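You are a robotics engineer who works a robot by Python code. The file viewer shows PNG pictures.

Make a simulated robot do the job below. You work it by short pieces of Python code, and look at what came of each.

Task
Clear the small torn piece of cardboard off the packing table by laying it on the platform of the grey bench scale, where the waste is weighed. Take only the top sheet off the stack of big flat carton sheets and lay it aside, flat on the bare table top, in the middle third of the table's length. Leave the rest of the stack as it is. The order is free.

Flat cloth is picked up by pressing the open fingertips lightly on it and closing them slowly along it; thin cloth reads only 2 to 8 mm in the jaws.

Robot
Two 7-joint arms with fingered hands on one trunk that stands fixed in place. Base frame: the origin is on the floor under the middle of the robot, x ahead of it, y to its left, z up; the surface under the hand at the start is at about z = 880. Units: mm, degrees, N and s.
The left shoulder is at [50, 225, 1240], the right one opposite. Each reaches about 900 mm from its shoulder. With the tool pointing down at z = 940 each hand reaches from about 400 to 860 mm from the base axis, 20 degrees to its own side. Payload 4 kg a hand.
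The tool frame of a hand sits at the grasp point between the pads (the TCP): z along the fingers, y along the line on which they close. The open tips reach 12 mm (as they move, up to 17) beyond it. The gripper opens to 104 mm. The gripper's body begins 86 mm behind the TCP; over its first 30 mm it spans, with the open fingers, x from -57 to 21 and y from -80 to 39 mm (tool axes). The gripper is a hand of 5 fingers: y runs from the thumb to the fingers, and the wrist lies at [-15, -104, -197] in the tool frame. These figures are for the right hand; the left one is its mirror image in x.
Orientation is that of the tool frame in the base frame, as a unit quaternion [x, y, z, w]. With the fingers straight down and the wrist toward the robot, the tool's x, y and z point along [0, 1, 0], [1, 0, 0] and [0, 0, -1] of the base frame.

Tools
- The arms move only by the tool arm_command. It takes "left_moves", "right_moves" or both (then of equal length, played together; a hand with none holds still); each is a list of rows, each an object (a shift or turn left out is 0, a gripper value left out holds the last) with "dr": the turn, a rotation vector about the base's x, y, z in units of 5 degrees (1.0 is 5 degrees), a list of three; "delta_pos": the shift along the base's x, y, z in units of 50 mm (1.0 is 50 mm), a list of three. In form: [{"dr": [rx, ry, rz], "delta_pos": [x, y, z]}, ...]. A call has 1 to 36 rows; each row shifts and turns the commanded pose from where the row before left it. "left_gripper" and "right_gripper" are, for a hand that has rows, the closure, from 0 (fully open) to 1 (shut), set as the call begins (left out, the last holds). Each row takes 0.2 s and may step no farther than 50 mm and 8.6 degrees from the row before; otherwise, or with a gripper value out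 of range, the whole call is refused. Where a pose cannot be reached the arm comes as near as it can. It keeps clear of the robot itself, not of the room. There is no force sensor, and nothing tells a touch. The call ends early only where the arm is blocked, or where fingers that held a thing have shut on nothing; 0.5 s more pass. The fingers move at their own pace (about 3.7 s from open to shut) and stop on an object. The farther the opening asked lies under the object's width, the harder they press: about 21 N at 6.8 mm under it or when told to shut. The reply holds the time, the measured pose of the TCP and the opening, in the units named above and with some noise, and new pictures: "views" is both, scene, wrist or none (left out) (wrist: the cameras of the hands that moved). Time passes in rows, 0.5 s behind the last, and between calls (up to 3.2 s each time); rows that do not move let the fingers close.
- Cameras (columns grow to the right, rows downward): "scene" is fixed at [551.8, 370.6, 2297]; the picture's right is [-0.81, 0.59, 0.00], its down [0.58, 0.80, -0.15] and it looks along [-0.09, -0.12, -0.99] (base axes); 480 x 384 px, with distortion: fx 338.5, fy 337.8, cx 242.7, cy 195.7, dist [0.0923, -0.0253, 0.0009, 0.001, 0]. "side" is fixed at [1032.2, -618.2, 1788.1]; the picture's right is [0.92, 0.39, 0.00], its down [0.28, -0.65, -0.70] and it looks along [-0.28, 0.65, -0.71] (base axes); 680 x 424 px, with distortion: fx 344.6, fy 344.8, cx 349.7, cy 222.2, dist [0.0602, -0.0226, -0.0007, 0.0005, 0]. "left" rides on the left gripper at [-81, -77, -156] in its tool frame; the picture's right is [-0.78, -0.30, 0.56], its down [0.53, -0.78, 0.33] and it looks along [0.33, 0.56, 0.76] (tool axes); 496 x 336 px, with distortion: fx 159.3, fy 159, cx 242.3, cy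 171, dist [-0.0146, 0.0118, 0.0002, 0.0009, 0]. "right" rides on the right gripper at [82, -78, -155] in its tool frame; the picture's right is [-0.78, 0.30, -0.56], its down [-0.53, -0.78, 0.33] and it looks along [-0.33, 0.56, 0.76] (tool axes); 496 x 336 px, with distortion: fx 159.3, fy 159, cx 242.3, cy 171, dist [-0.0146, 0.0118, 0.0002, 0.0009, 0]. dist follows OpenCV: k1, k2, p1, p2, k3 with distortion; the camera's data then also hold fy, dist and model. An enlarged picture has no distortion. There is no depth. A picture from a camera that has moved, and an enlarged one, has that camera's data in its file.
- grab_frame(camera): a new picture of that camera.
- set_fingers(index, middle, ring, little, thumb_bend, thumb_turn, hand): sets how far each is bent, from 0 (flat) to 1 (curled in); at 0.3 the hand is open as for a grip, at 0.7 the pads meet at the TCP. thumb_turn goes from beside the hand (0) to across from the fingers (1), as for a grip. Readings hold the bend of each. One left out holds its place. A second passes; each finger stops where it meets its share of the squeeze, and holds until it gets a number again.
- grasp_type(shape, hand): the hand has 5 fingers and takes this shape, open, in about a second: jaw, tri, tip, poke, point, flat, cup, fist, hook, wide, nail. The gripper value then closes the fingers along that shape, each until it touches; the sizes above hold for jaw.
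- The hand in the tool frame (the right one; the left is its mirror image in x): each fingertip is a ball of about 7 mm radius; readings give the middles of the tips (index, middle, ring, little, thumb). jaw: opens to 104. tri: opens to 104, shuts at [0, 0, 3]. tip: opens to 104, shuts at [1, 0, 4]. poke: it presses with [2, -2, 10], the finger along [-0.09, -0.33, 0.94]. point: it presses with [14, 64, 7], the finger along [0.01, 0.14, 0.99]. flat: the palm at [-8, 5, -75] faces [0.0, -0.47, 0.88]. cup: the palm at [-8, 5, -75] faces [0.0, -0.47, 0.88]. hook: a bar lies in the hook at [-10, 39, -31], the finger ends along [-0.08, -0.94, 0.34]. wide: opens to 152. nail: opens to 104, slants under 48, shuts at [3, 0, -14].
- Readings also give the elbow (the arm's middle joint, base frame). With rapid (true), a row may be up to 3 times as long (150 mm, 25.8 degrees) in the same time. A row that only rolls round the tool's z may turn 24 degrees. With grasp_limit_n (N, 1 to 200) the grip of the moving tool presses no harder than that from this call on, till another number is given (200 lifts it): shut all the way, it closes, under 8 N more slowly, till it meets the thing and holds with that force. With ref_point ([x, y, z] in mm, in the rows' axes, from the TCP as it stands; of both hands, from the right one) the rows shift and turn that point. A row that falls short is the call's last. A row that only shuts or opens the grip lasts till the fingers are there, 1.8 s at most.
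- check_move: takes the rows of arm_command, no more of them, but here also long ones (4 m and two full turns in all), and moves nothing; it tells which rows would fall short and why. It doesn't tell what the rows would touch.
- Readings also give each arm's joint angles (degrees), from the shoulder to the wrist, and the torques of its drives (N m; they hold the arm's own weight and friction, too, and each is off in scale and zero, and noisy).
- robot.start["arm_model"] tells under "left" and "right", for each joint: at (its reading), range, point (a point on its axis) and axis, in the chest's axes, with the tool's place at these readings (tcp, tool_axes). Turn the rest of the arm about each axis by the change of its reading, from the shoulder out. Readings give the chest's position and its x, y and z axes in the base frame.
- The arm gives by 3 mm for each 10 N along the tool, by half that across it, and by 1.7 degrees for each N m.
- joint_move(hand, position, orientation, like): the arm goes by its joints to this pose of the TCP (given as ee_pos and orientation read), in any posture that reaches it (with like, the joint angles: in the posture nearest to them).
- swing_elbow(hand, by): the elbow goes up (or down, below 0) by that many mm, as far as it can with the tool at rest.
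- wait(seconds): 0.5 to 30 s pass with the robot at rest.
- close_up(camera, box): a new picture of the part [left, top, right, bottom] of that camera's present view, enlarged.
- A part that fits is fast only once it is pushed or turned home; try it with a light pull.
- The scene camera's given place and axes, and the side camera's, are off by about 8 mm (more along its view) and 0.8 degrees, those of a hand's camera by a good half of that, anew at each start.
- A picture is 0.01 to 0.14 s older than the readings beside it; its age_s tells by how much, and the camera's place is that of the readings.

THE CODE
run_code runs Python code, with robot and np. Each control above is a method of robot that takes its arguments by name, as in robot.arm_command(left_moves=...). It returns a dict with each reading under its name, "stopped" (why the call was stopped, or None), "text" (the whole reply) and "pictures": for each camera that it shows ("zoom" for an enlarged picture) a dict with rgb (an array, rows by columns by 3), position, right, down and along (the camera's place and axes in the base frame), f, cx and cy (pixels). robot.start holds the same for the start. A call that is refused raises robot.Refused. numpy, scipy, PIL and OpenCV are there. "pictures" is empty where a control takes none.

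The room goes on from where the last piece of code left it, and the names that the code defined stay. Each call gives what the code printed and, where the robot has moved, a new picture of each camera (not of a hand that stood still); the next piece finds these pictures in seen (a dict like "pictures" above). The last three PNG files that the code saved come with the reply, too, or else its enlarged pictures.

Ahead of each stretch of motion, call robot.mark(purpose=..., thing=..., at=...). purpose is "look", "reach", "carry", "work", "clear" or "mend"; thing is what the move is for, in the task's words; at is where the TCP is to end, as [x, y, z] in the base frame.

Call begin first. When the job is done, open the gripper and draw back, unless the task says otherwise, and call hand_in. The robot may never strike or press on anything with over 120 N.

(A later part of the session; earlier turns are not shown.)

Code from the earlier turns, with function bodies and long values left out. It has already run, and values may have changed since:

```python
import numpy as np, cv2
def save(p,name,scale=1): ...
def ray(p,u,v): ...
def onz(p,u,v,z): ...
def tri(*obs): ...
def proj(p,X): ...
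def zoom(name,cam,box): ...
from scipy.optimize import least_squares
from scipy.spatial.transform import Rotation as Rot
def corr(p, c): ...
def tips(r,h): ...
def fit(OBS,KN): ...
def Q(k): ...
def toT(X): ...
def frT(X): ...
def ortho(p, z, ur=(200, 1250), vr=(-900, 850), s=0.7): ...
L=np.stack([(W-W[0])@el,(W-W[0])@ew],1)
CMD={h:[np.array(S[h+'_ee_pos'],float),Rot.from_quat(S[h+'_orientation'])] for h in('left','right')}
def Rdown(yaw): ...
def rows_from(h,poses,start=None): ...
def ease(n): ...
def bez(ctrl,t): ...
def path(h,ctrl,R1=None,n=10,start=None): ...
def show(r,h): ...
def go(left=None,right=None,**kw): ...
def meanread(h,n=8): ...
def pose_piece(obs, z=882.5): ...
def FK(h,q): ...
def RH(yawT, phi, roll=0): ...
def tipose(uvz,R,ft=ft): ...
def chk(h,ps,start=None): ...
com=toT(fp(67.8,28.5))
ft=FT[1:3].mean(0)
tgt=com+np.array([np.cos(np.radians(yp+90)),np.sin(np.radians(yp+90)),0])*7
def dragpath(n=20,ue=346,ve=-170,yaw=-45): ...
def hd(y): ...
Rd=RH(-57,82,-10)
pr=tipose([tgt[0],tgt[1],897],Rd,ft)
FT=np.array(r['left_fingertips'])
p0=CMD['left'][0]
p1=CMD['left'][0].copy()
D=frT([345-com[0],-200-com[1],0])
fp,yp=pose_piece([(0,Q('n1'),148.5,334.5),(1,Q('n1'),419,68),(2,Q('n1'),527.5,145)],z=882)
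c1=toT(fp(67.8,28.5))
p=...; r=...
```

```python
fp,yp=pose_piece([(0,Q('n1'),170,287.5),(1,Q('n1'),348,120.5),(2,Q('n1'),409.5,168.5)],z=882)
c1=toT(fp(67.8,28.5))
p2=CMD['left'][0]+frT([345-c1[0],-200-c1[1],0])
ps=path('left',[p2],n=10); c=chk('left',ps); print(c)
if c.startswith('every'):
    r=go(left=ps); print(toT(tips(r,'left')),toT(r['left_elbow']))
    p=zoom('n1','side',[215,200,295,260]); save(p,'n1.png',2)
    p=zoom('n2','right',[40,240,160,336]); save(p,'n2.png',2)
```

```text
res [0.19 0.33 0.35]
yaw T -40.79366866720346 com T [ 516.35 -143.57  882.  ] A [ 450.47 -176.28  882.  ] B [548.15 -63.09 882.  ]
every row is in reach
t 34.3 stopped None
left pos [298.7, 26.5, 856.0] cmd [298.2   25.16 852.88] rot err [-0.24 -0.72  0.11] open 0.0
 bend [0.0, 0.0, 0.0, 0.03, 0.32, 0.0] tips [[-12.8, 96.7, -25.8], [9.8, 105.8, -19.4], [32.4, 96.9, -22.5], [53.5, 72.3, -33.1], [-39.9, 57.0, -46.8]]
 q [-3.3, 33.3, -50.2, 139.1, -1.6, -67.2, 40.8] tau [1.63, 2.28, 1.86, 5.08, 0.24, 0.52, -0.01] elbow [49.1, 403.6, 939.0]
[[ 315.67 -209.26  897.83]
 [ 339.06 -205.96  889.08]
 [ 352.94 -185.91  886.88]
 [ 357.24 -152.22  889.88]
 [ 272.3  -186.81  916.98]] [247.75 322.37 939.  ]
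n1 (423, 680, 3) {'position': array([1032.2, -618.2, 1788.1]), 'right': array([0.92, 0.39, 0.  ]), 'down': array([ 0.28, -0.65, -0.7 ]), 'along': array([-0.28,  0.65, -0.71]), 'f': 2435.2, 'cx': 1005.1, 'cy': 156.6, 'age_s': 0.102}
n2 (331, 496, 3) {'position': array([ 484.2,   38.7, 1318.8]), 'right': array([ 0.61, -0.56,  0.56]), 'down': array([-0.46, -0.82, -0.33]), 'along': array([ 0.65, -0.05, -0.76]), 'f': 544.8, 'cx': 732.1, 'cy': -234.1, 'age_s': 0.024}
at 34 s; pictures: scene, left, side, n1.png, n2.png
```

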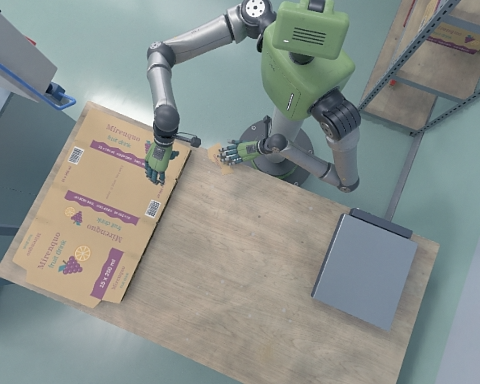

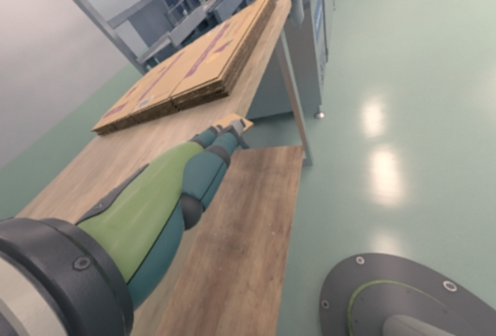

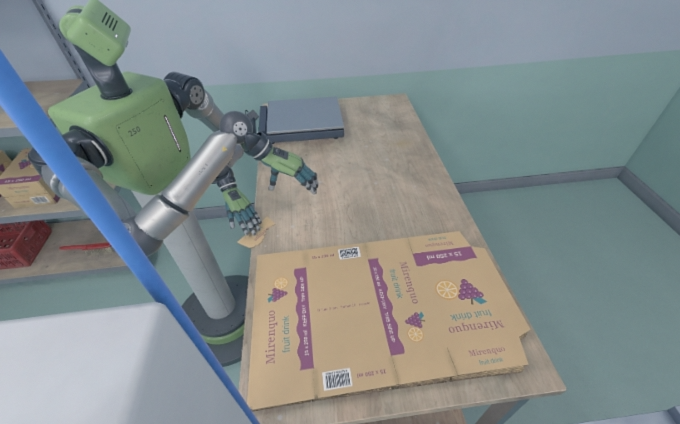

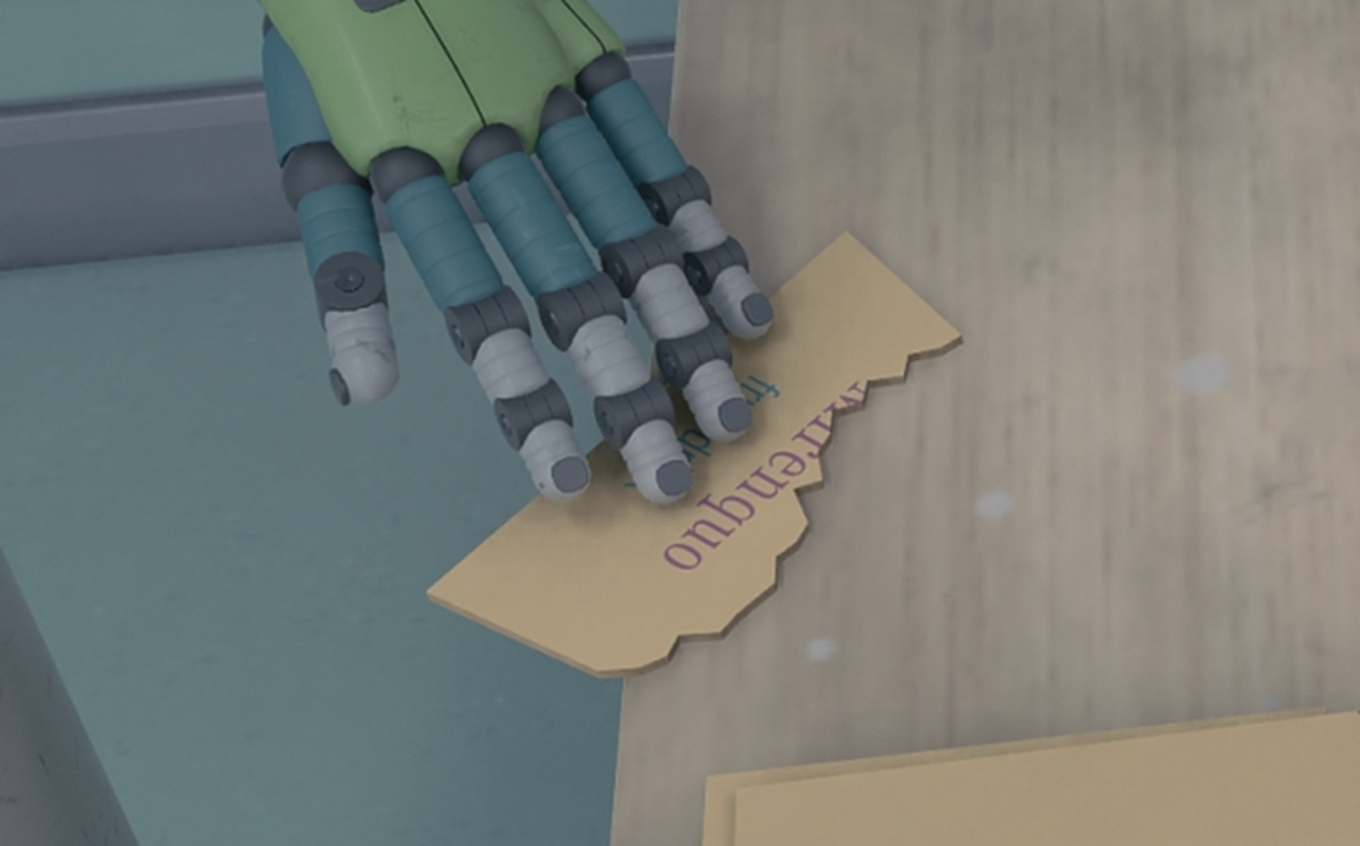

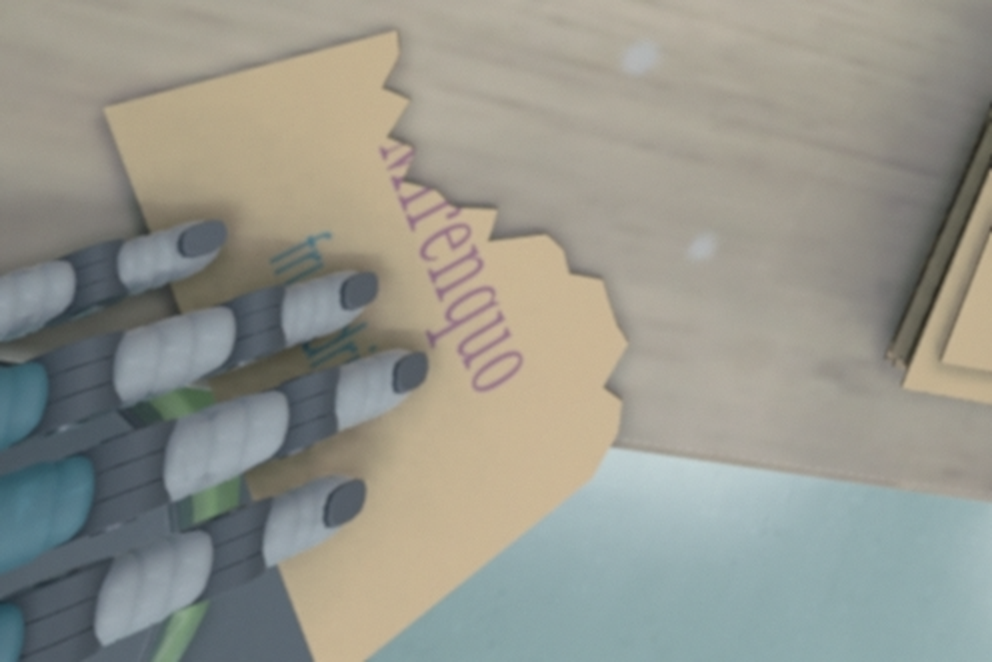

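```python
fp,yp=pose_piece([(0,Q('n1'),213,296),(1,Q('n1'),423.5,115),(2,Q('n1'),481,167.5),(1,Q('n2'),52,53.5),(2,Q('n2'),198,15),(15,Q('n2'),313,172)],z=882)
c1=toT(fp(67.8,28.5))
for k,u,v in [('n1',311.5,341),('n1',305,421),('n1',339,2),('n2',310,224),('n2',490,249)]: print(k,toT(onz(Q(k),u,v,879)))
pin=toT(fp(31,25)); pin[2]=881; print('pin',pin)
yaw=-55
Rpre=RH(yaw,40); Rpin=RH(yaw,28)
pre=frT(pin-hd(yaw)*60+[0,0,8])
p0=CMD['left'][0]; R0=CMD['left'][1]; rv=(Rpre*R0.inv()).as_rotvec()
ps=[(bez([p0,p0+[0,0,30],pre],t),Rot.from_rotvec(rv*np.clip((t-0.1)/0.9,0,1))*R0) for t in ease(10)]
for p,R in ps: print(toT(p+R.apply(FT[1])),toT(p+R.apply(FT[3])),toT(p+R.apply([15,-104,-197])))
c=chk('left',ps+[(frT(pin),Rpin),(frT(pin+[0,0,80]),Rpin)]); print(c)
if c.startswith('every') and c1[0]>341:
    robot.mark(purpose='reach',thing='small torn piece of cardboard',at=[float(a) for a in frT(pin)])
    r=go(left=ps); print(toT(tips(r,'left')),toT(r['left_elbow']))
    p=zoom('n1','side',[200,190,300,265]); save(p,'n1.png',2)
```

```text
res [0.26 0.54 0.66 0.6  0.3  0.37]
yaw T -41.342175282346794 com T [ 349.41 -198.22  882.  ] A [ 283.23 -230.29  882.  ] B [ 381.98 -118.05  882.  ]
n1 [ 332.5  -263.67  879.  ]
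n1 [ 332.59 -312.91  879.  ]
n1 [332.02 -17.83 879.  ]
n2 [ 332.55 -265.6   879.  ]
n2 [ 333.45 -369.03  879.  ]
pin [ 322.47 -223.53  881.  ]
[ 339.09 -207.24  888.32] [ 357.35 -153.95  889.29] [ 237.21    4.13 1031.88]
[ 338.8  -206.69  897.6 ] [ 356.75 -153.28  897.55] [ 231.33    8.21 1031.53]
[ 337.83 -205.37  911.77] [ 355.24 -151.84  909.63] [ 219.9    15.71 1025.25]
[ 336.55 -204.49  926.51] [ 353.51 -150.96  922.  ] [ 208.47   21.86 1016.1 ]
[ 334.99 -204.27  940.72] [ 351.67 -150.92  933.7 ] [ 198.07   25.72 1004.17]
[ 333.24 -204.82  953.53] [ 349.84 -151.83  944.  ] [189.46  26.82 990.05]
[ 331.46 -206.12  964.32] [ 348.15 -153.64  952.43] [183.04  25.24 974.77]
[ 329.79 -207.98  972.79] [ 346.72 -156.09  958.83] [178.82  21.59 959.65]
[ 328.39 -210.05  978.9 ] [ 345.62 -158.74  963.27] [176.47  16.93 946.2 ]
[ 327.37 -211.88  982.81] [ 344.88 -161.04  965.99] [175.44  12.6  935.96]
left hand would fall short: row 4, 5, 6, 7, 8, 9, 10 (row 4: the arm would meet the robot's body; short by 3.0 mm and 3.0 degrees; another posture of the arm reaches the last pose)
at 34 s; pictures: scene, side
```

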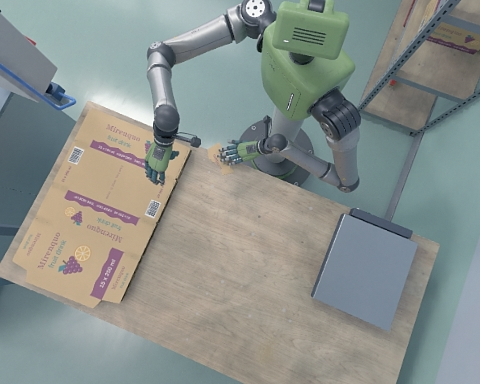

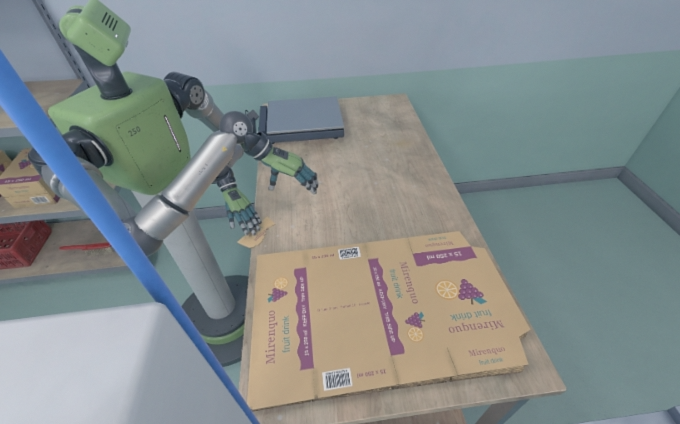

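```python
pin=toT(fp(27,23)); pin[2]=881; print(pin)
def prepath(yaw,back,phi,fw):
    Rpre=RH(yaw,phi); pre=frT(pin-hd(yaw)*back+[0,0,5])
    p0=CMD['left'][0]; R0=CMD['left'][1]; rv=(Rpre*R0.inv()).as_rotvec()
    return [(bez([p0,p0+[0,0,22],(p0+pre)/2+frT(hd(yaw))*fw,pre],t),Rot.from_rotvec(rv*np.clip((t-0.1)/0.9,0,1))*R0) for t in ease(10)]
for yaw in (-55,-60,-65):
    for back,phi in ((55,32),(40,32)):
        for fw in (10,35):
            print(yaw,back,phi,fw,chk('left',prepath(yaw,back,phi,fw)+[(frT(pin),RH(yaw,28)),(frT(pin+[0,0,60]),RH(yaw,28))]))
```

```text
[ 318.33 -225.21  881.  ]
-55 55 32 10 every row is in reach
-55 55 32 35 every row is in reach
-55 40 32 10 every row is in reach
-55 40 32 35 every row is in reach
-60 55 32 10 every row is in reach
-60 55 32 35 every row is in reach
-60 40 32 10 every row is in reach
-60 40 32 35 every row is in reach
-65 55 32 10 every row is in reach
-65 55 32 35 every row is in reach
-65 40 32 10 every row is in reach
-65 40 32 35 every row is in reach
at 34 s; pictures: scene, side
```

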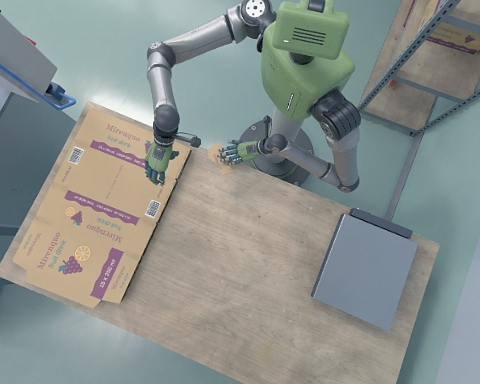

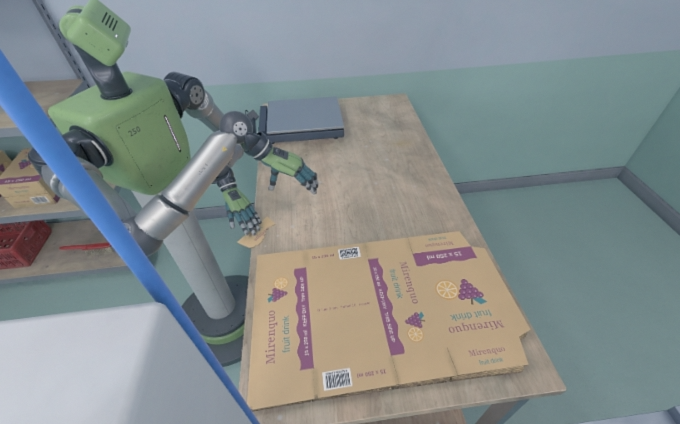

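```python
yaw=-55
robot.mark(purpose='reach',thing='small torn piece of cardboard',at=[float(a) for a in frT(pin)])
r=go(left=prepath(yaw,52,32,10)); print(toT(tips(r,'left')),toT(r['left_elbow']))
if r['stopped'] is None and np.linalg.norm(np.array(r['left_ee_pos'])-CMD['left'][0])<4:
    r=robot.grasp_type(shape='jaw',hand='left'); show(r,'left'); print(toT(tips(r,'left')))
p=zoom('n1','side',[200,190,300,265]); save(p,'n1.png',2)
p=zoom('n3','left',[170,100,350,290]); save(p,'n3.png',2)
```

```text
t 36.8 stopped None
left pos [340.2, -9.7, 888.2] cmd [341.29 -10.28 886.  ] rot err [-0.06  0.06  0.28] open 0.0
 bend [0.0, 0.0, 0.0, 0.03, 0.32, 0.0] tips [[-12.8, 96.7, -25.8], [10.7, 105.5, -19.7], [32.8, 98.3, -23.9], [53.5, 72.3, -33.1], [-39.9, 57.0, -46.8]]
 q [-25.5, 20.9, -43.2, 120.4, -110.6, -23.8, 106.7] tau [-0.72, -0.1, 0.34, 7.26, -0.39, -0.3, 0.0] elbow [-78.2, 336.5, 934.2]
[[ 294.51 -212.9   983.88]
 [ 319.38 -207.36  988.07]
 [ 333.16 -188.57  984.16]
 [ 337.57 -159.    966.97]
 [ 249.92 -196.84  961.4 ]] [104.03 329.43 934.2 ]
t 37.7 stopped None
left pos [340.3, -9.6, 888.2] cmd [341.29 -10.28 886.  ] rot err [-0.11 -0.04  0.16] open 96.8
 bend [0.3, 0.28, 0.28, 0.25, 0.32, 0.88] tips [[-6.1, 60.6, 2.3], [10.9, 61.8, 3.1], [28.1, 63.1, -1.4], [45.3, 60.3, -20.7], [-7.2, -51.8, 3.9]]
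 q [-25.5, 20.9, -43.1, 120.5, -110.4, -23.7, 106.5] tau [-0.8, 0.22, 0.01, 7.27, -0.45, -0.41, -0.05] elbow [-78.2, 336.5, 934.2]
[[ 302.65 -212.79  938.43]
 [ 317.31 -204.07  939.  ]
 [ 329.57 -191.6   942.46]
 [ 333.35 -167.09  950.26]
 [ 268.19 -166.03  842.18]]
n1 (423, 680, 3) {'position': array([1032.2, -618.2, 1788.1]), 'right': array([0.92, 0.39, 0.  ]), 'down': array([ 0.28, -0.65, -0.7 ]), 'along': array([-0.28,  0.65, -0.71]), 'f': 1950.3, 'cx': 900.0, 'cy': 181.6, 'age_s': 0.075}
n3 (331, 496, 3) {'position': array([149.9, -12.8, 905.4]), 'right': array([-0.03, -0.84, -0.54]), 'down': array([ 0.1 ,  0.54, -0.84]), 'along': array([ 0.99, -0.08,  0.07]), 'f': 275.3, 'cx': 217.5, 'cy': 123.5, 'age_s': 0.024}
at 39 s; pictures: scene, left, side, n1.png, n3.png
```

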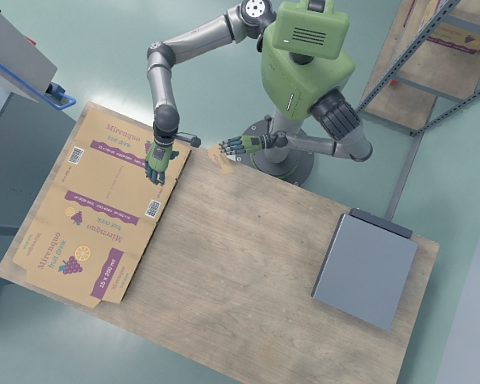

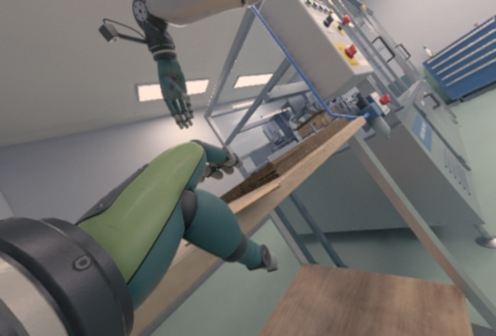

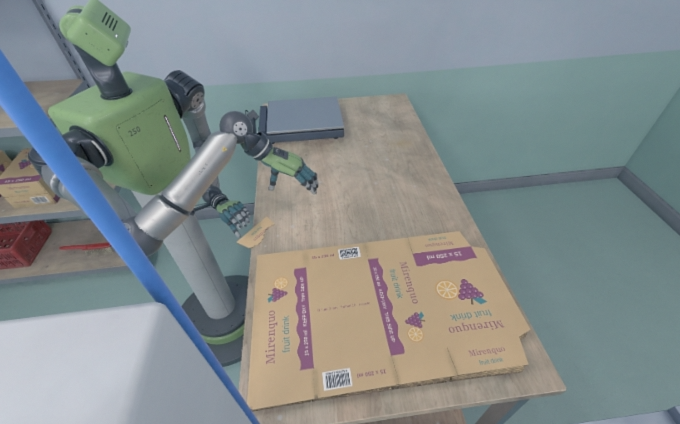

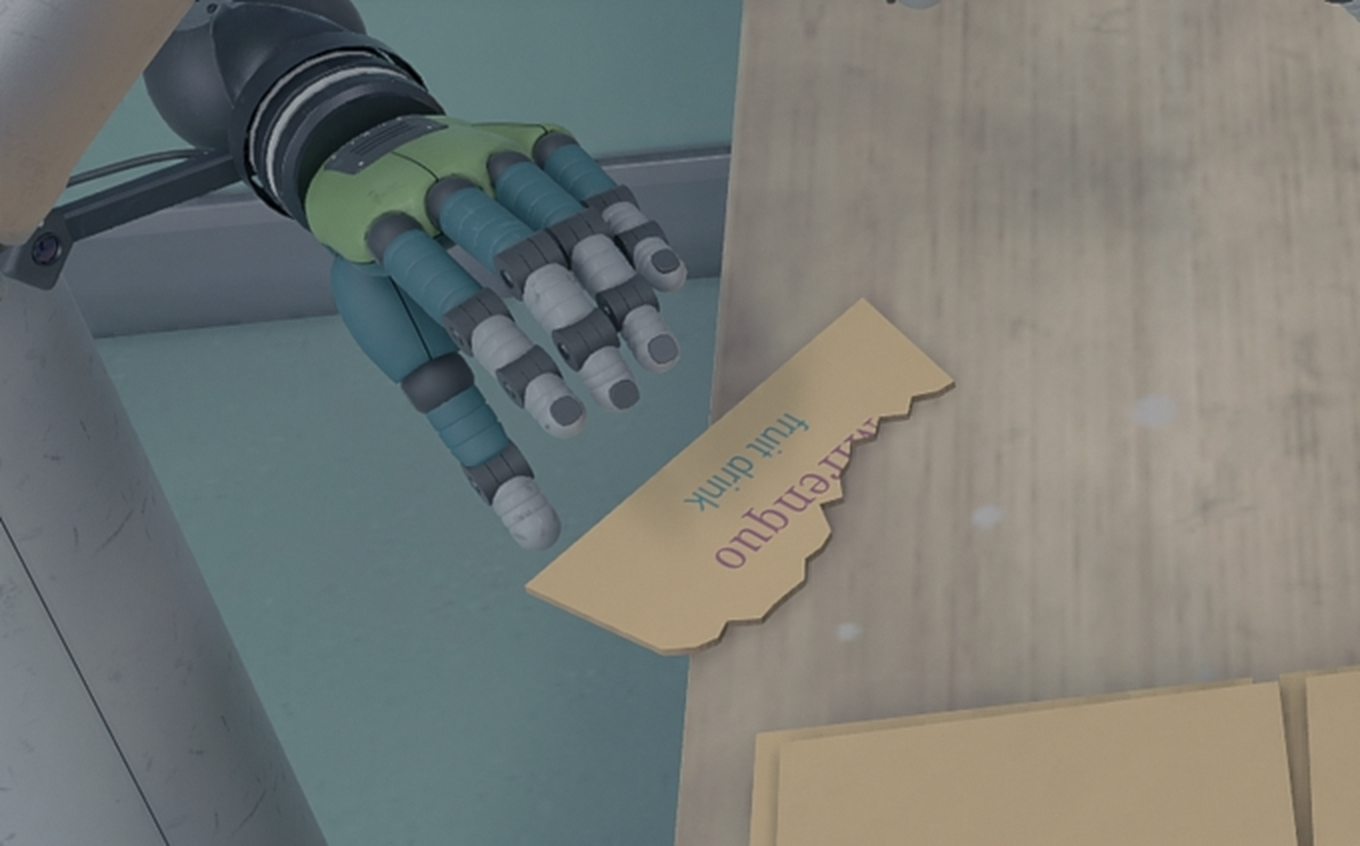

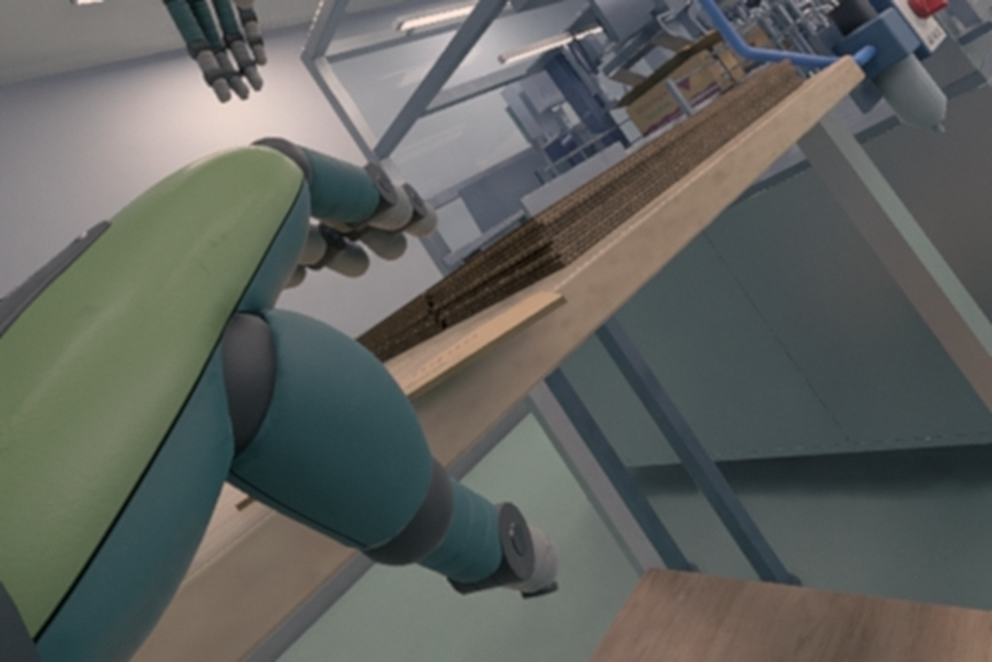

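```python
fp,yp=pose_piece([(0,Q('n1'),262.5,292.5),(1,Q('n1'),431,148),(2,Q('n1'),477.5,190.5)],z=882)
pin=toT(fp(27,23)); pin[2]=881.3; print(pin)
Rpin=RH(-53,25)
r=go(left=path('left',[frT(pin)],Rpin,n=7),left_gripper=0.62,grasp_limit_n=10); print(toT(tips(r,'left')))
if r['stopped'] is None and np.linalg.norm(np.array(r['left_ee_pos'])-CMD['left'][0])<4:
    r=go(left=[tuple(CMD['left'])],left_gripper=1.0); print(toT(tips(r,'left')))
p=zoom('n1','side',[215,200,295,260]); save(p,'n1.png',2)
p=zoom('n3','left',[190,120,320,260]); save(p,'n3.png',2)
```

```text
res [0.11 0.74 0.79]
yaw T -41.40450802354236 com T [ 347.71 -197.53  882.  ] A [ 281.5  -229.53  882.  ] B [ 380.37 -117.4   882.  ]
[ 316.61 -224.49  881.3 ]
t 42.4 stopped None
left pos [385.8, -31.2, 883.5] cmd [386.8  -32.01 881.3 ] rot err [-0.09 -0.12 -0.29] open 39.4
 bend [0.55, 0.55, 0.55, 0.55, 0.55, 1.0] tips [[-6.0, 25.6, 4.1], [10.5, 26.8, 4.4], [27.7, 27.1, 0.0], [43.5, 29.2, -11.7], [0.2, -26.6, 2.8]]
 q [-14.0, 18.9, -49.0, 109.9, -117.4, -32.8, 116.5] tau [0.38, -0.41, 1.3, 7.37, -0.47, -0.46, -0.01] elbow [-19.8, 323.8, 913.4]
[[ 320.02 -238.47  905.01]
 [ 333.71 -229.23  905.96]
 [ 345.19 -215.85  908.07]
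 [ 352.04 -198.6   914.89]
 [ 311.14 -216.25  858.19]]
t 45.1 stopped None
left pos [386.1, -31.8, 884.7] cmd [386.8  -32.01 881.3 ] rot err [-0.16 -0.35 -0.39] open 4.3
 bend [0.69, 0.69, 0.7, 0.71, 0.69, 1.0] tips [[-6.2, 9.5, 4.6], [12.4, 9.0, 2.8], [28.1, 7.0, 0.0], [41.6, 4.9, -11.7], [0.1, -7.0, 1.9]]
 q [-13.9, 18.9, -49.1, 109.9, -117.6, -32.9, 116.6] tau [0.25, 0.27, 0.24, 5.44, -0.26, -0.22, 0.05] elbow [-18.3, 322.5, 910.7]
[[ 315.99 -234.18  891.42]
 [ 329.82 -221.61  891.71]
 [ 340.41 -209.53  891.06]
 [ 344.38 -192.24  894.02]
 [ 315.49 -222.94  877.54]]
n1 (423, 680, 3) {'position': array([1032.2, -618.2, 1788.1]), 'right': array([0.92, 0.39, 0.  ]), 'down': array([ 0.28, -0.65, -0.7 ]), 'along': array([-0.28,  0.65, -0.71]), 'f': 2435.2, 'cx': 1005.1, 'cy': 156.6, 'age_s': 0.091}
n3 (331, 496, 3) {'position': array([194.5, -42.3, 878.9]), 'right': array([ 0.05, -0.86, -0.5 ]), 'down': array([ 0.19,  0.5 , -0.84]), 'along': array([ 0.98, -0.05,  0.19]), 'f': 374.0, 'cx': 218.2, 'cy': 120.3, 'age_s': 0.037}
at 45 s; pictures: scene, left, side, n1.png, n3.png
```

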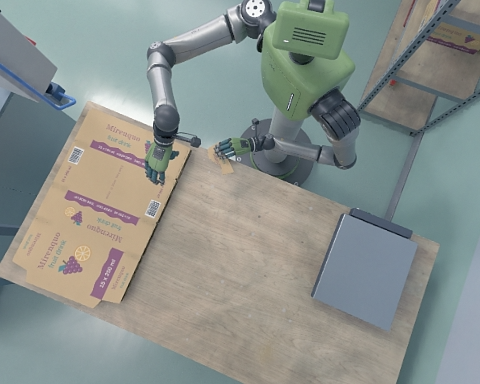

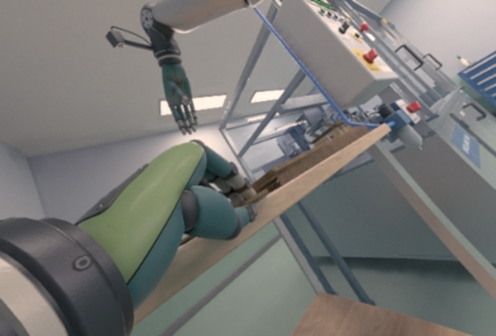

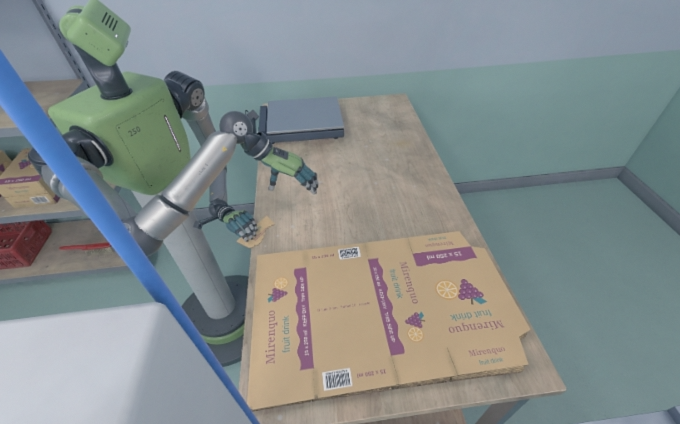

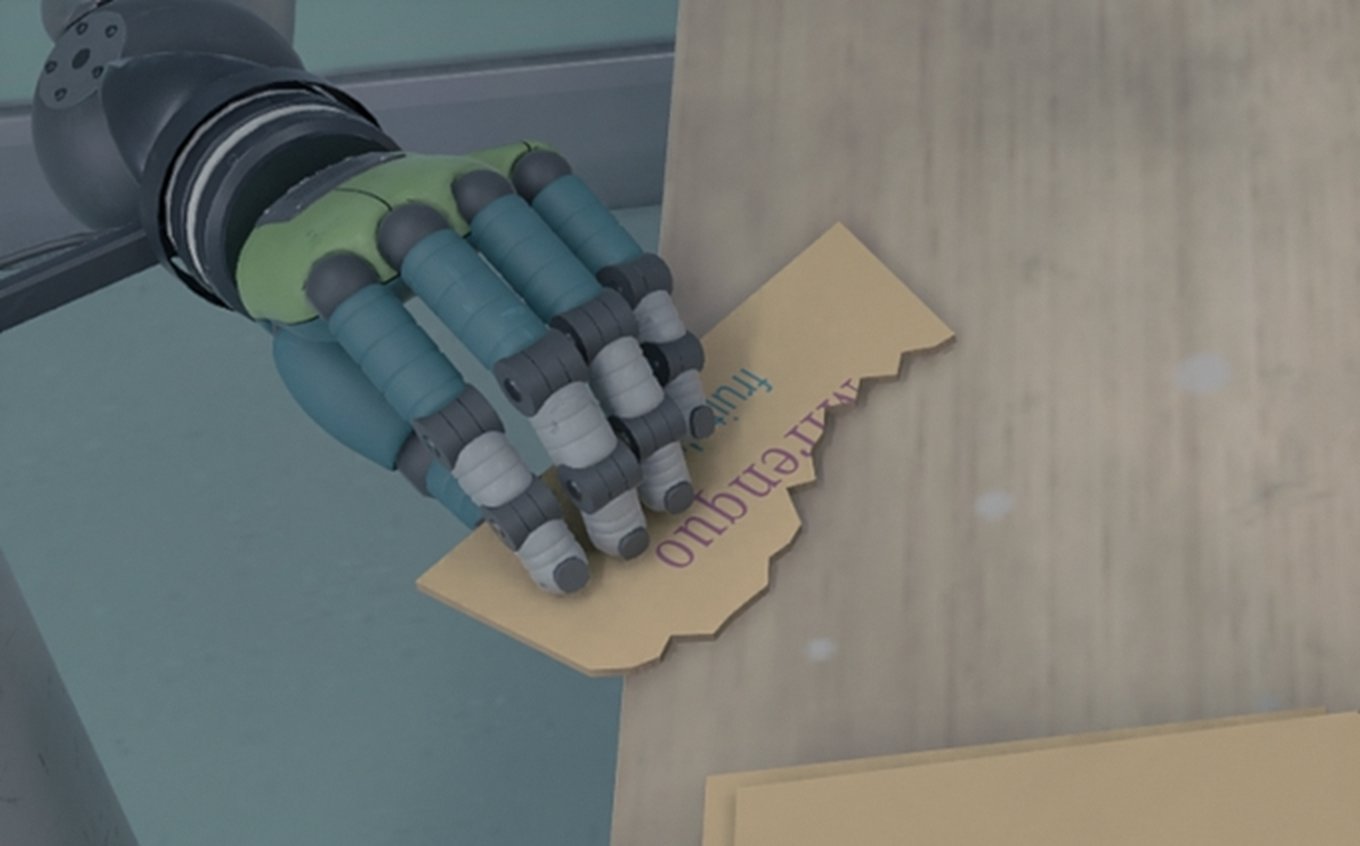

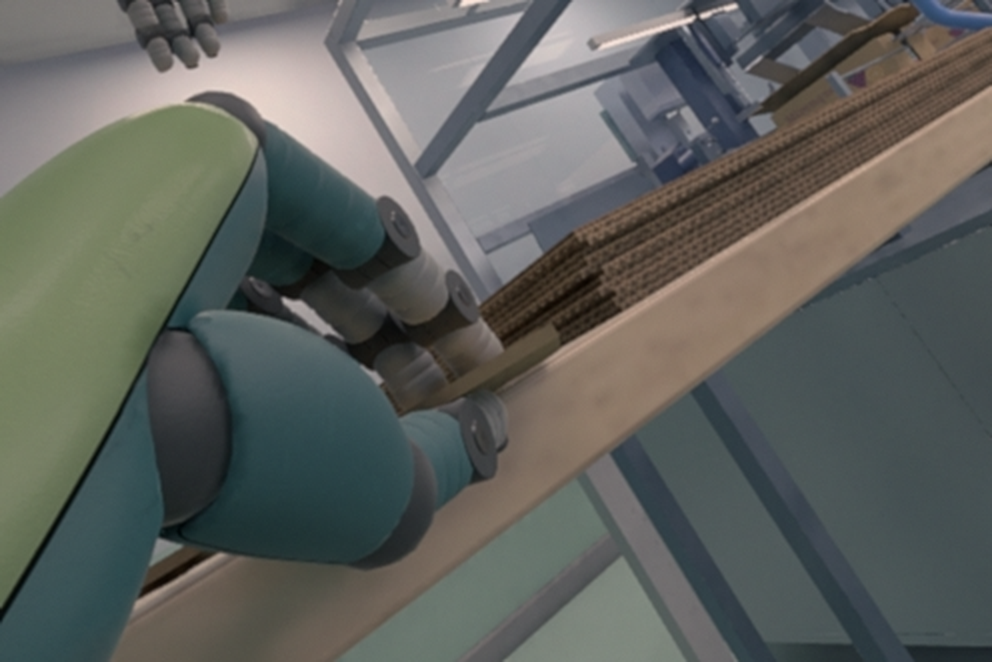

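```python
Rl=RH(-50,36)
plc=np.array([535,480,966.]); Rk=RH(12,44)
robot.mark(purpose='carry',thing='small torn piece of cardboard',at=[float(a) for a in frT(plc)])
p0=CMD['left'][0]; R0=CMD['left'][1]; rv=(Rl*R0.inv()).as_rotvec()
pl=frT(pin+[35,15,75])
ps=[(bez([p0,p0+[0,0,35],p0+[0,0,60],pl],t),Rot.from_rotvec(rv*np.clip((t-0.25)/0.75,0,1))*R0) for t in ease(8)]
ps2=path('left',[frT([480,-140,1040]),frT([560,200,1060]),frT(plc+[0,0,45])],Rk,n=24,start=ps[-1])
c=chk('left',ps+ps2+[(frT(plc),Rk)]); print(c)
if chk('left',ps).startswith('every'):
    r=go(left=ps); print(toT(tips(r,'left')),toT(r['left_elbow']))
    p=zoom('n1','side',[215,175,305,245]); save(p,'n1.png',2)
    p=zoom('n3','left',[190,120,320,260]); save(p,'n3.png',2)
```

```text
left hand would fall short: row 17, 18, 19, 20, 21, 22, 23, 24, 25, 26, 27, 28, 29, 30, 31 (row 17: joint 4 at its end (1 is at the shoulder); short by 30.0 mm and 3.0 degrees; another posture of the arm reaches the last pose)
t 47.2 stopped None
left pos [408.5, -0.1, 957.7] cmd [409.28  -1.28 956.3 ] rot err [-0.24 -0.12  0.28] open 1.4
 bend [0.7, 0.7, 0.71, 0.71, 0.71, 1.0] tips [[-6.0, 7.6, 4.9], [11.2, 7.5, 2.8], [27.8, 5.0, -1.2], [41.6, 4.9, -11.7], [-0.1, -5.8, 2.9]]
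 q [-18.8, 12.0, -37.6, 129.6, -53.7, -25.0, 48.2] tau [0.57, -2.01, -0.06, 6.97, -0.45, 1.22, 0.06] elbow [-44.2, 286.7, 907.9]
[[ 352.41 -218.37  961.02]
 [ 364.4  -205.9   962.11]
 [ 374.02 -191.58  962.37]
 [ 379.02 -176.1   968.38]
 [ 350.77 -207.36  951.3 ]] [107.93 269.26 907.9 ]
n1 (423, 680, 3) {'position': array([1032.2, -618.2, 1788.1]), 'right': array([0.92, 0.39, 0.  ]), 'down': array([ 0.28, -0.65, -0.7 ]), 'along': array([-0.28,  0.65, -0.71]), 'f': 2088.9, 'cx': 880.2, 'cy': 285.4, 'age_s': 0.122}
n3 (331, 496, 3) {'position': array([220.4, -23.5, 986. ]), 'right': array([ 0.01, -0.83, -0.56]), 'down': array([-0.  ,  0.56, -0.83]), 'along': array([1.  , 0.01, 0.  ]), 'f': 374.0, 'cx': 218.2, 'cy': 120.3, 'age_s': 0.035}
at 47 s; pictures: scene, left, side, n1.png, n3.png
```

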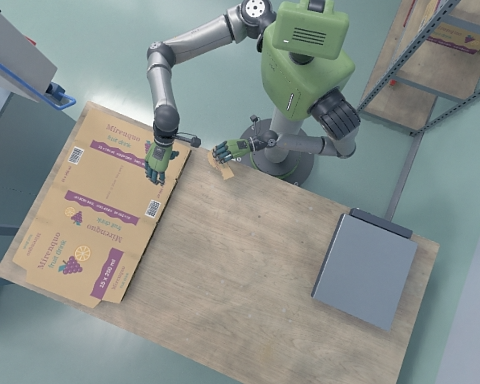

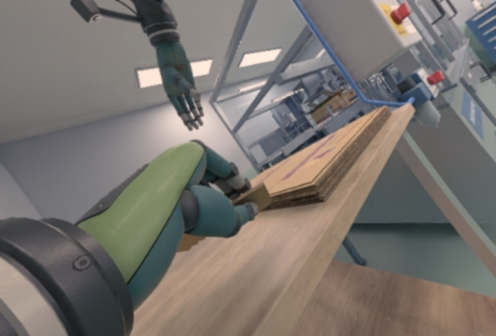

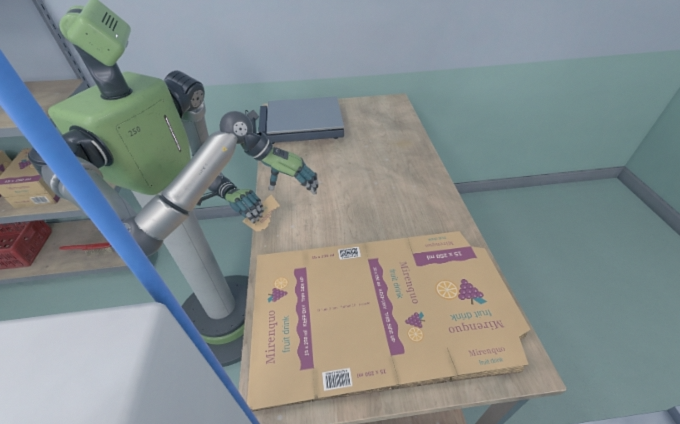

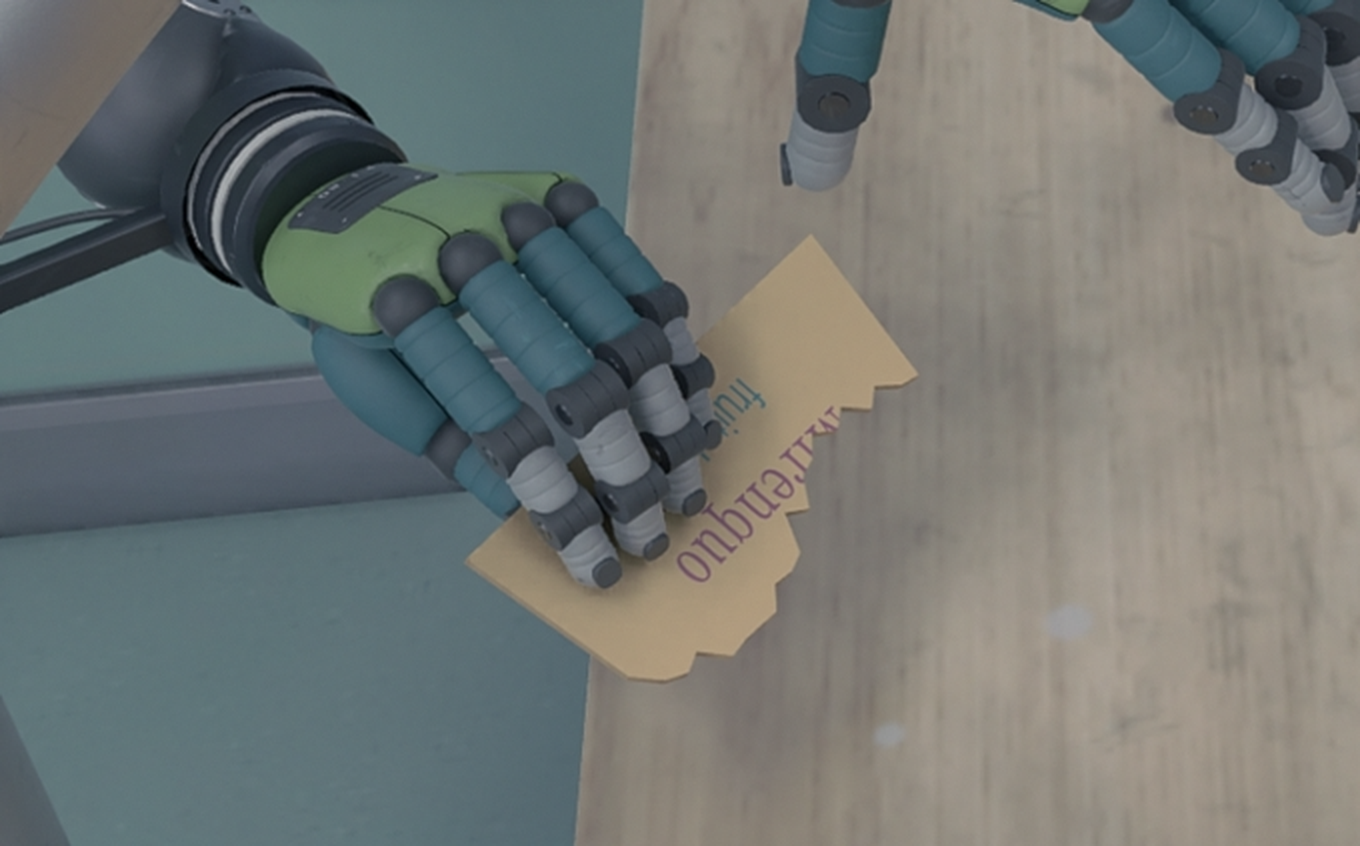

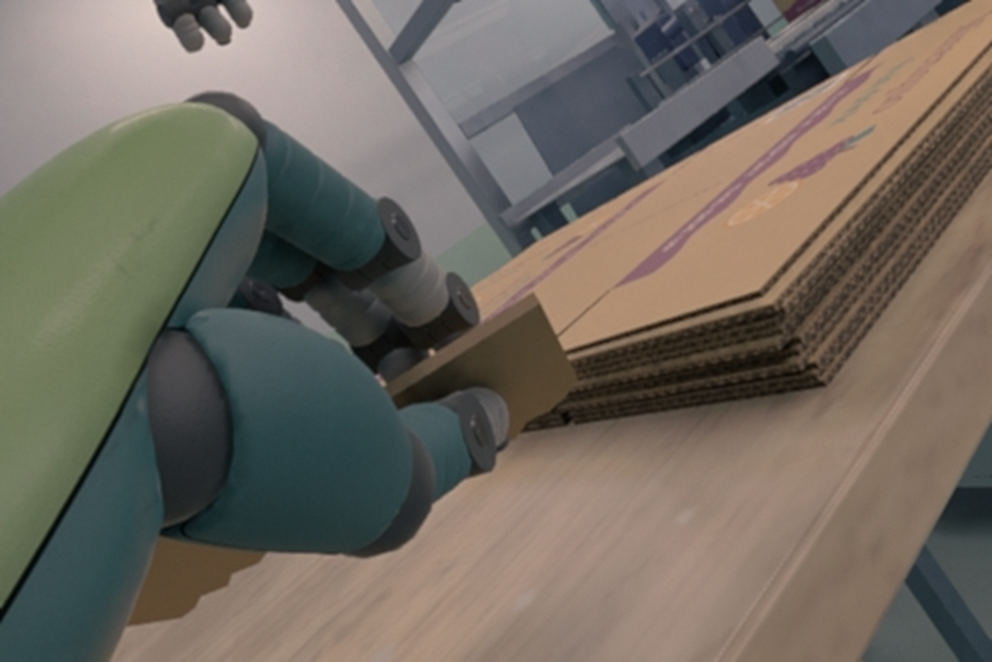

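```python
L3=np.c_[L[:,1],L[:,0],np.zeros(len(L))]
def pnp(obs,r):
    Rt=Rot.from_quat(r['left_orientation']); pt=np.array(r['left_ee_pos'])
    R0=Rot.from_matrix(np.array([[0,1,0],[0,0,1],[1,0,0.]]))
    def mdl(x): return (Rot.from_rotvec(x[3:])*R0).apply(L3-[23,27,0])+x[:3]
    def res(x):
        X=pt+Rt.apply(mdl(x))
        return np.r_[np.concatenate([proj(p,X[i])[0]-[u,v] for i,p,u,v in obs]),(x[1]-2)/2]
    o=least_squares(res,np.zeros(6)); print(o.x[:3],np.degrees(o.x[3:]),np.abs(o.fun).max()); return mdl(o.x)
PH=pnp([(i,Q('n1'),u/2-.25,v/2-.25) for i,u,v in [(0,465,561),(1,812,234),(2,918,374),(15,733,654),(14,776,610),(12,801,551),(10,808,507)]]+[(0,Q('n3'),267,146)],r)
print(PH[[0,1,2,14,15,17]])
for phi,roll in ((40,0),(40,5),(45,0),(45,5),(45,10)): print(phi,roll,RH(0,phi,roll).apply(PH[[0,1,2,14,15,17]])[:,2])
WL=np.array([15,-104,-197.])
def wristpath(ctrl,R1,n):
    p0,R0=CMD['left']; w0=toT(p0+R0.apply(WL)); rv=(R1*R0.inv()).as_rotvec(); out=[]
    for t in ease(n):
        R=Rot.from_rotvec(rv*t)*R0; out.append((frT(bez([w0]+ctrl,t))-R.apply(WL),R))
    return out
Rk=RH(15,42,0); hv=plc+[0,0,35]
w1=toT(frT(hv)+Rk.apply(WL)); print(w1)
ps=wristpath([[380,-40,1030],[450,200,1085],w1],Rk,26)
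for p,R in ps: print(toT(p),toT(p+R.apply(WL)),(p+R.apply(PH))[:,2].min())
print(max(np.linalg.norm(a['delta_pos']) for a in rows_from('left',ps)),chk('left',ps+[(frT(plc),Rk)]))
```

```text
[-2.4   3.66  2.57] [-6.74 11.01 -4.53] 1.9236336679871897
[[-33.3    3.57 -14.84]
 [113.04  -9.83 -42.6 ]
 [110.96  -3.24   8.87]
 [ 28.24   6.81  44.26]
 [  9.61   8.49  47.6 ]
 [ -5.47   9.22  45.27]]
40 0 [ 12.28  19.85  -8.18 -23.24 -24.09 -22.03]
40 5 [  9.33  29.63   1.52 -20.69 -23.16 -22.43]
45 0 [ 13.02  23.17  -8.56 -26.48 -27.65 -25.49]
45 5 [ 10.07  32.94   1.14 -23.92 -26.71 -25.87]
45 10 [  7.04  42.45  10.84 -21.18 -25.56 -26.05]
[ 322.49  438.59 1055.53]
[ 365.88 -206.5   958.59] [231.42 -31.18 990.67] 937.3833178769564
[ 382.46 -201.94  961.35] [243.07 -30.59 993.94] 940.0227305140701
[ 400.89 -195.38  964.54] [256.   -28.78 997.74] 943.0777522238183
[ 420.68 -186.46  968.13] [ 269.84  -25.37 1002.01] 946.5069535310403
[ 441.36 -174.83  972.05] [ 284.25  -20.01 1006.7 ] 950.2580785683331
[ 462.43 -160.21  976.24] [ 298.87  -12.43 1011.74] 954.2671426472135
[ 483.41 -142.4   980.63] [ 313.34   -2.4  1017.04] 958.4584647903863
[ 503.82 -121.31  985.13] [ 327.32   10.22 1022.52] 962.7456387721171
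[523.21 -96.92 989.63] [ 340.47   25.46 1028.05] 967.0333973287696
[541.17 -69.33 994.04] [ 352.49   43.32 1033.54] 971.220282033818
[557.32 -38.73 998.25] [ 363.11   63.65 1038.87] 975.2019957458734
[ 571.34   -5.4  1002.15] [ 372.09   86.29 1043.91] 978.8752853488979
[ 582.95   30.31 1005.64] [ 379.23  110.96 1048.56] 982.1421794997295
[ 591.98   67.95 1008.64] [ 384.39  137.34 1052.72] 984.914389068962
[ 598.29  107.06 1011.06] [ 387.49  165.06 1056.29] 987.1176667231182
[ 601.86  147.09 1012.85] [ 388.49  193.73 1059.21] 988.6959165126004
[ 602.71  187.5  1013.97] [ 387.44  222.89 1061.43] 989.6148443289525
[ 600.99  227.72 1014.4 ] [ 384.43  252.13 1062.93] 989.864945676523
[ 596.92  267.19 1014.18] [ 379.65  280.98 1063.72] 989.4636384401424
[ 590.77  305.36 1013.34] [ 373.31  309.01 1063.82] 988.4563653582519
[ 582.93  341.7  1011.94] [ 365.72  335.82 1063.31] 986.9165139142594
[ 573.82  375.73 1010.11] [ 357.23  361.   1062.28] 984.9440305480887
[ 563.94  406.98 1007.94] [ 348.22  384.18 1060.84] 982.6626416761093
[ 553.81  435.02 1005.6 ] [ 339.13  405.05 1059.13] 980.215636176405
[ 543.98  459.48 1003.23] [ 330.4   423.28 1057.31] 977.7602128828873
[ 535.  480. 1001.] [ 322.49  438.59 1055.53] 975.4604522992294
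0.8086735789953561 every row is in reach
at 47 s; pictures: scene, side
```

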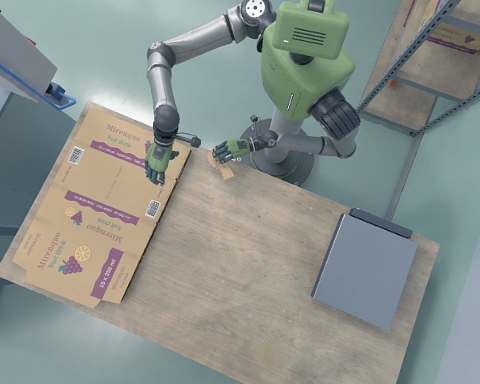

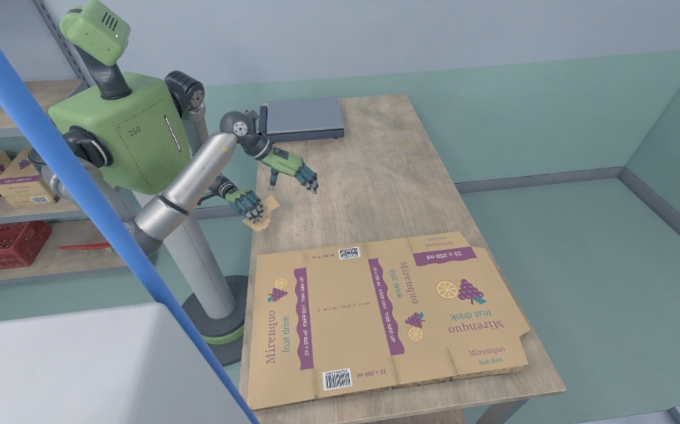

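```python
Rk=RH(15,76,-20)
hp=Rk.apply(PH); print(hp[[0,1,2,3,12,14,15,17],2]); n_=np.cross(hp[1]-hp[0],hp[14]-hp[0]); print('tilt',np.degrees(np.arccos(abs(n_[2])/np.linalg.norm(n_))),toT(n_/np.linalg.norm(n_)))
zk=947.5
plc=np.array([555,478,zk-hp[:,2].min()]); print(plc)
robot.mark(purpose='carry',thing='small torn piece of cardboard',at=[float(a) for a in frT(plc)])
hv=plc+[0,0,6]
w1=toT(frT(hv)+Rk.apply(WL)); print(w1)
ps=wristpath([[400,-40,1040],[500,130,1130],w1+[10,-30,70],w1],Rk,28)
for p,R in ps: print(toT(p),toT(p+R.apply(WL)),round((p+R.apply(PH))[:,2].min()),round(toT(p+R.apply(PH))[:,1].max()))
mx=max(np.linalg.norm(a['delta_pos']) for a in rows_from('left',ps)); c=chk('left',ps+[(frT(plc+[-25,0,-25]),Rk)]); print(mx,c)
```

```text
[ 25.73  -2.05 -46.78 -44.   -45.56 -48.47 -44.76 -37.31]
tilt 71.62143720393466 [-0.85 -0.42 -0.32]
[555.   478.   995.97]
[ 393.15  508.   1152.82]
[ 368.35 -207.38  958.85] [235.27 -31.23 992.15] 937 -103
[ 387.51 -203.76  962.01] [251.18 -30.51 997.32] 940 -98
[ 408.55 -198.13  965.81] [ 268.63  -28.27 1003.49] 943 -91
[ 430.88 -190.02  970.26] [ 287.13  -24.02 1010.68] 946 -81
[ 453.89 -178.95  975.36] [ 306.17  -17.3  1018.89] 950 -68
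[ 476.98 -164.55  981.09] [ 325.21   -7.69 1028.1 ] 955 -52
[ 499.54 -146.5   987.4 ] [ 343.76    5.15 1038.24] 960 -33
[ 521.   -124.59  994.21] [ 361.32   21.45 1049.23] 965 -9
[ 540.83  -98.75 1001.42] [ 377.46   41.31 1060.93] 971 18
[ 558.6   -69.05 1008.88] [ 391.8    64.71 1073.19] 977 49
[ 573.93  -35.71 1016.42] [ 404.05   91.47 1085.8 ] 983 83
[ 586.56    0.89 1023.84] [ 414.    121.29 1098.53] 989 121
[ 596.34   40.24 1030.93] [ 421.55  153.68 1111.1 ] 994 161
[ 603.24   81.68 1037.46] [ 426.69  188.07 1123.25] 999 203
[ 607.35  124.44 1043.18] [ 429.55  223.74 1134.69] 1003 246
[ 608.85  167.69 1047.87] [ 430.3   259.93 1145.14] 1006 289
[ 608.02  210.53 1051.32] [ 429.23  295.82 1154.32] 1008 331
[ 605.23  252.09 1053.36] [ 426.67  330.58 1162.03] 1009 372
[ 600.88  291.52 1053.86] [ 423.01  363.42 1168.06] 1008 411
[ 595.43  328.06 1052.75] [ 418.64  393.65 1172.31] 1007 447
[ 589.31  361.08 1050.03] [ 413.95  420.69 1174.72] 1003 479
[ 582.94  390.1  1045.77] [ 409.29  444.09 1175.31] 999 507
[ 576.68  414.83 1040.13] [ 404.95  463.63 1174.21] 993 531
[ 570.86  435.2  1033.34] [ 401.17  479.24 1171.61] 986 550
[ 565.67  451.31 1025.73] [ 398.08  491.08 1167.79] 978 565
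[ 561.28  463.48 1017.66] [ 395.75  499.47 1163.11] 970 576
[ 557.73  472.18 1009.59] [ 394.13  504.91 1157.97] 961 583
[ 555.    478.   1001.97] [ 393.15  508.   1152.82] 953 588
0.8705338231423493 every row is in reach
at 47 s; pictures: scene, side
```

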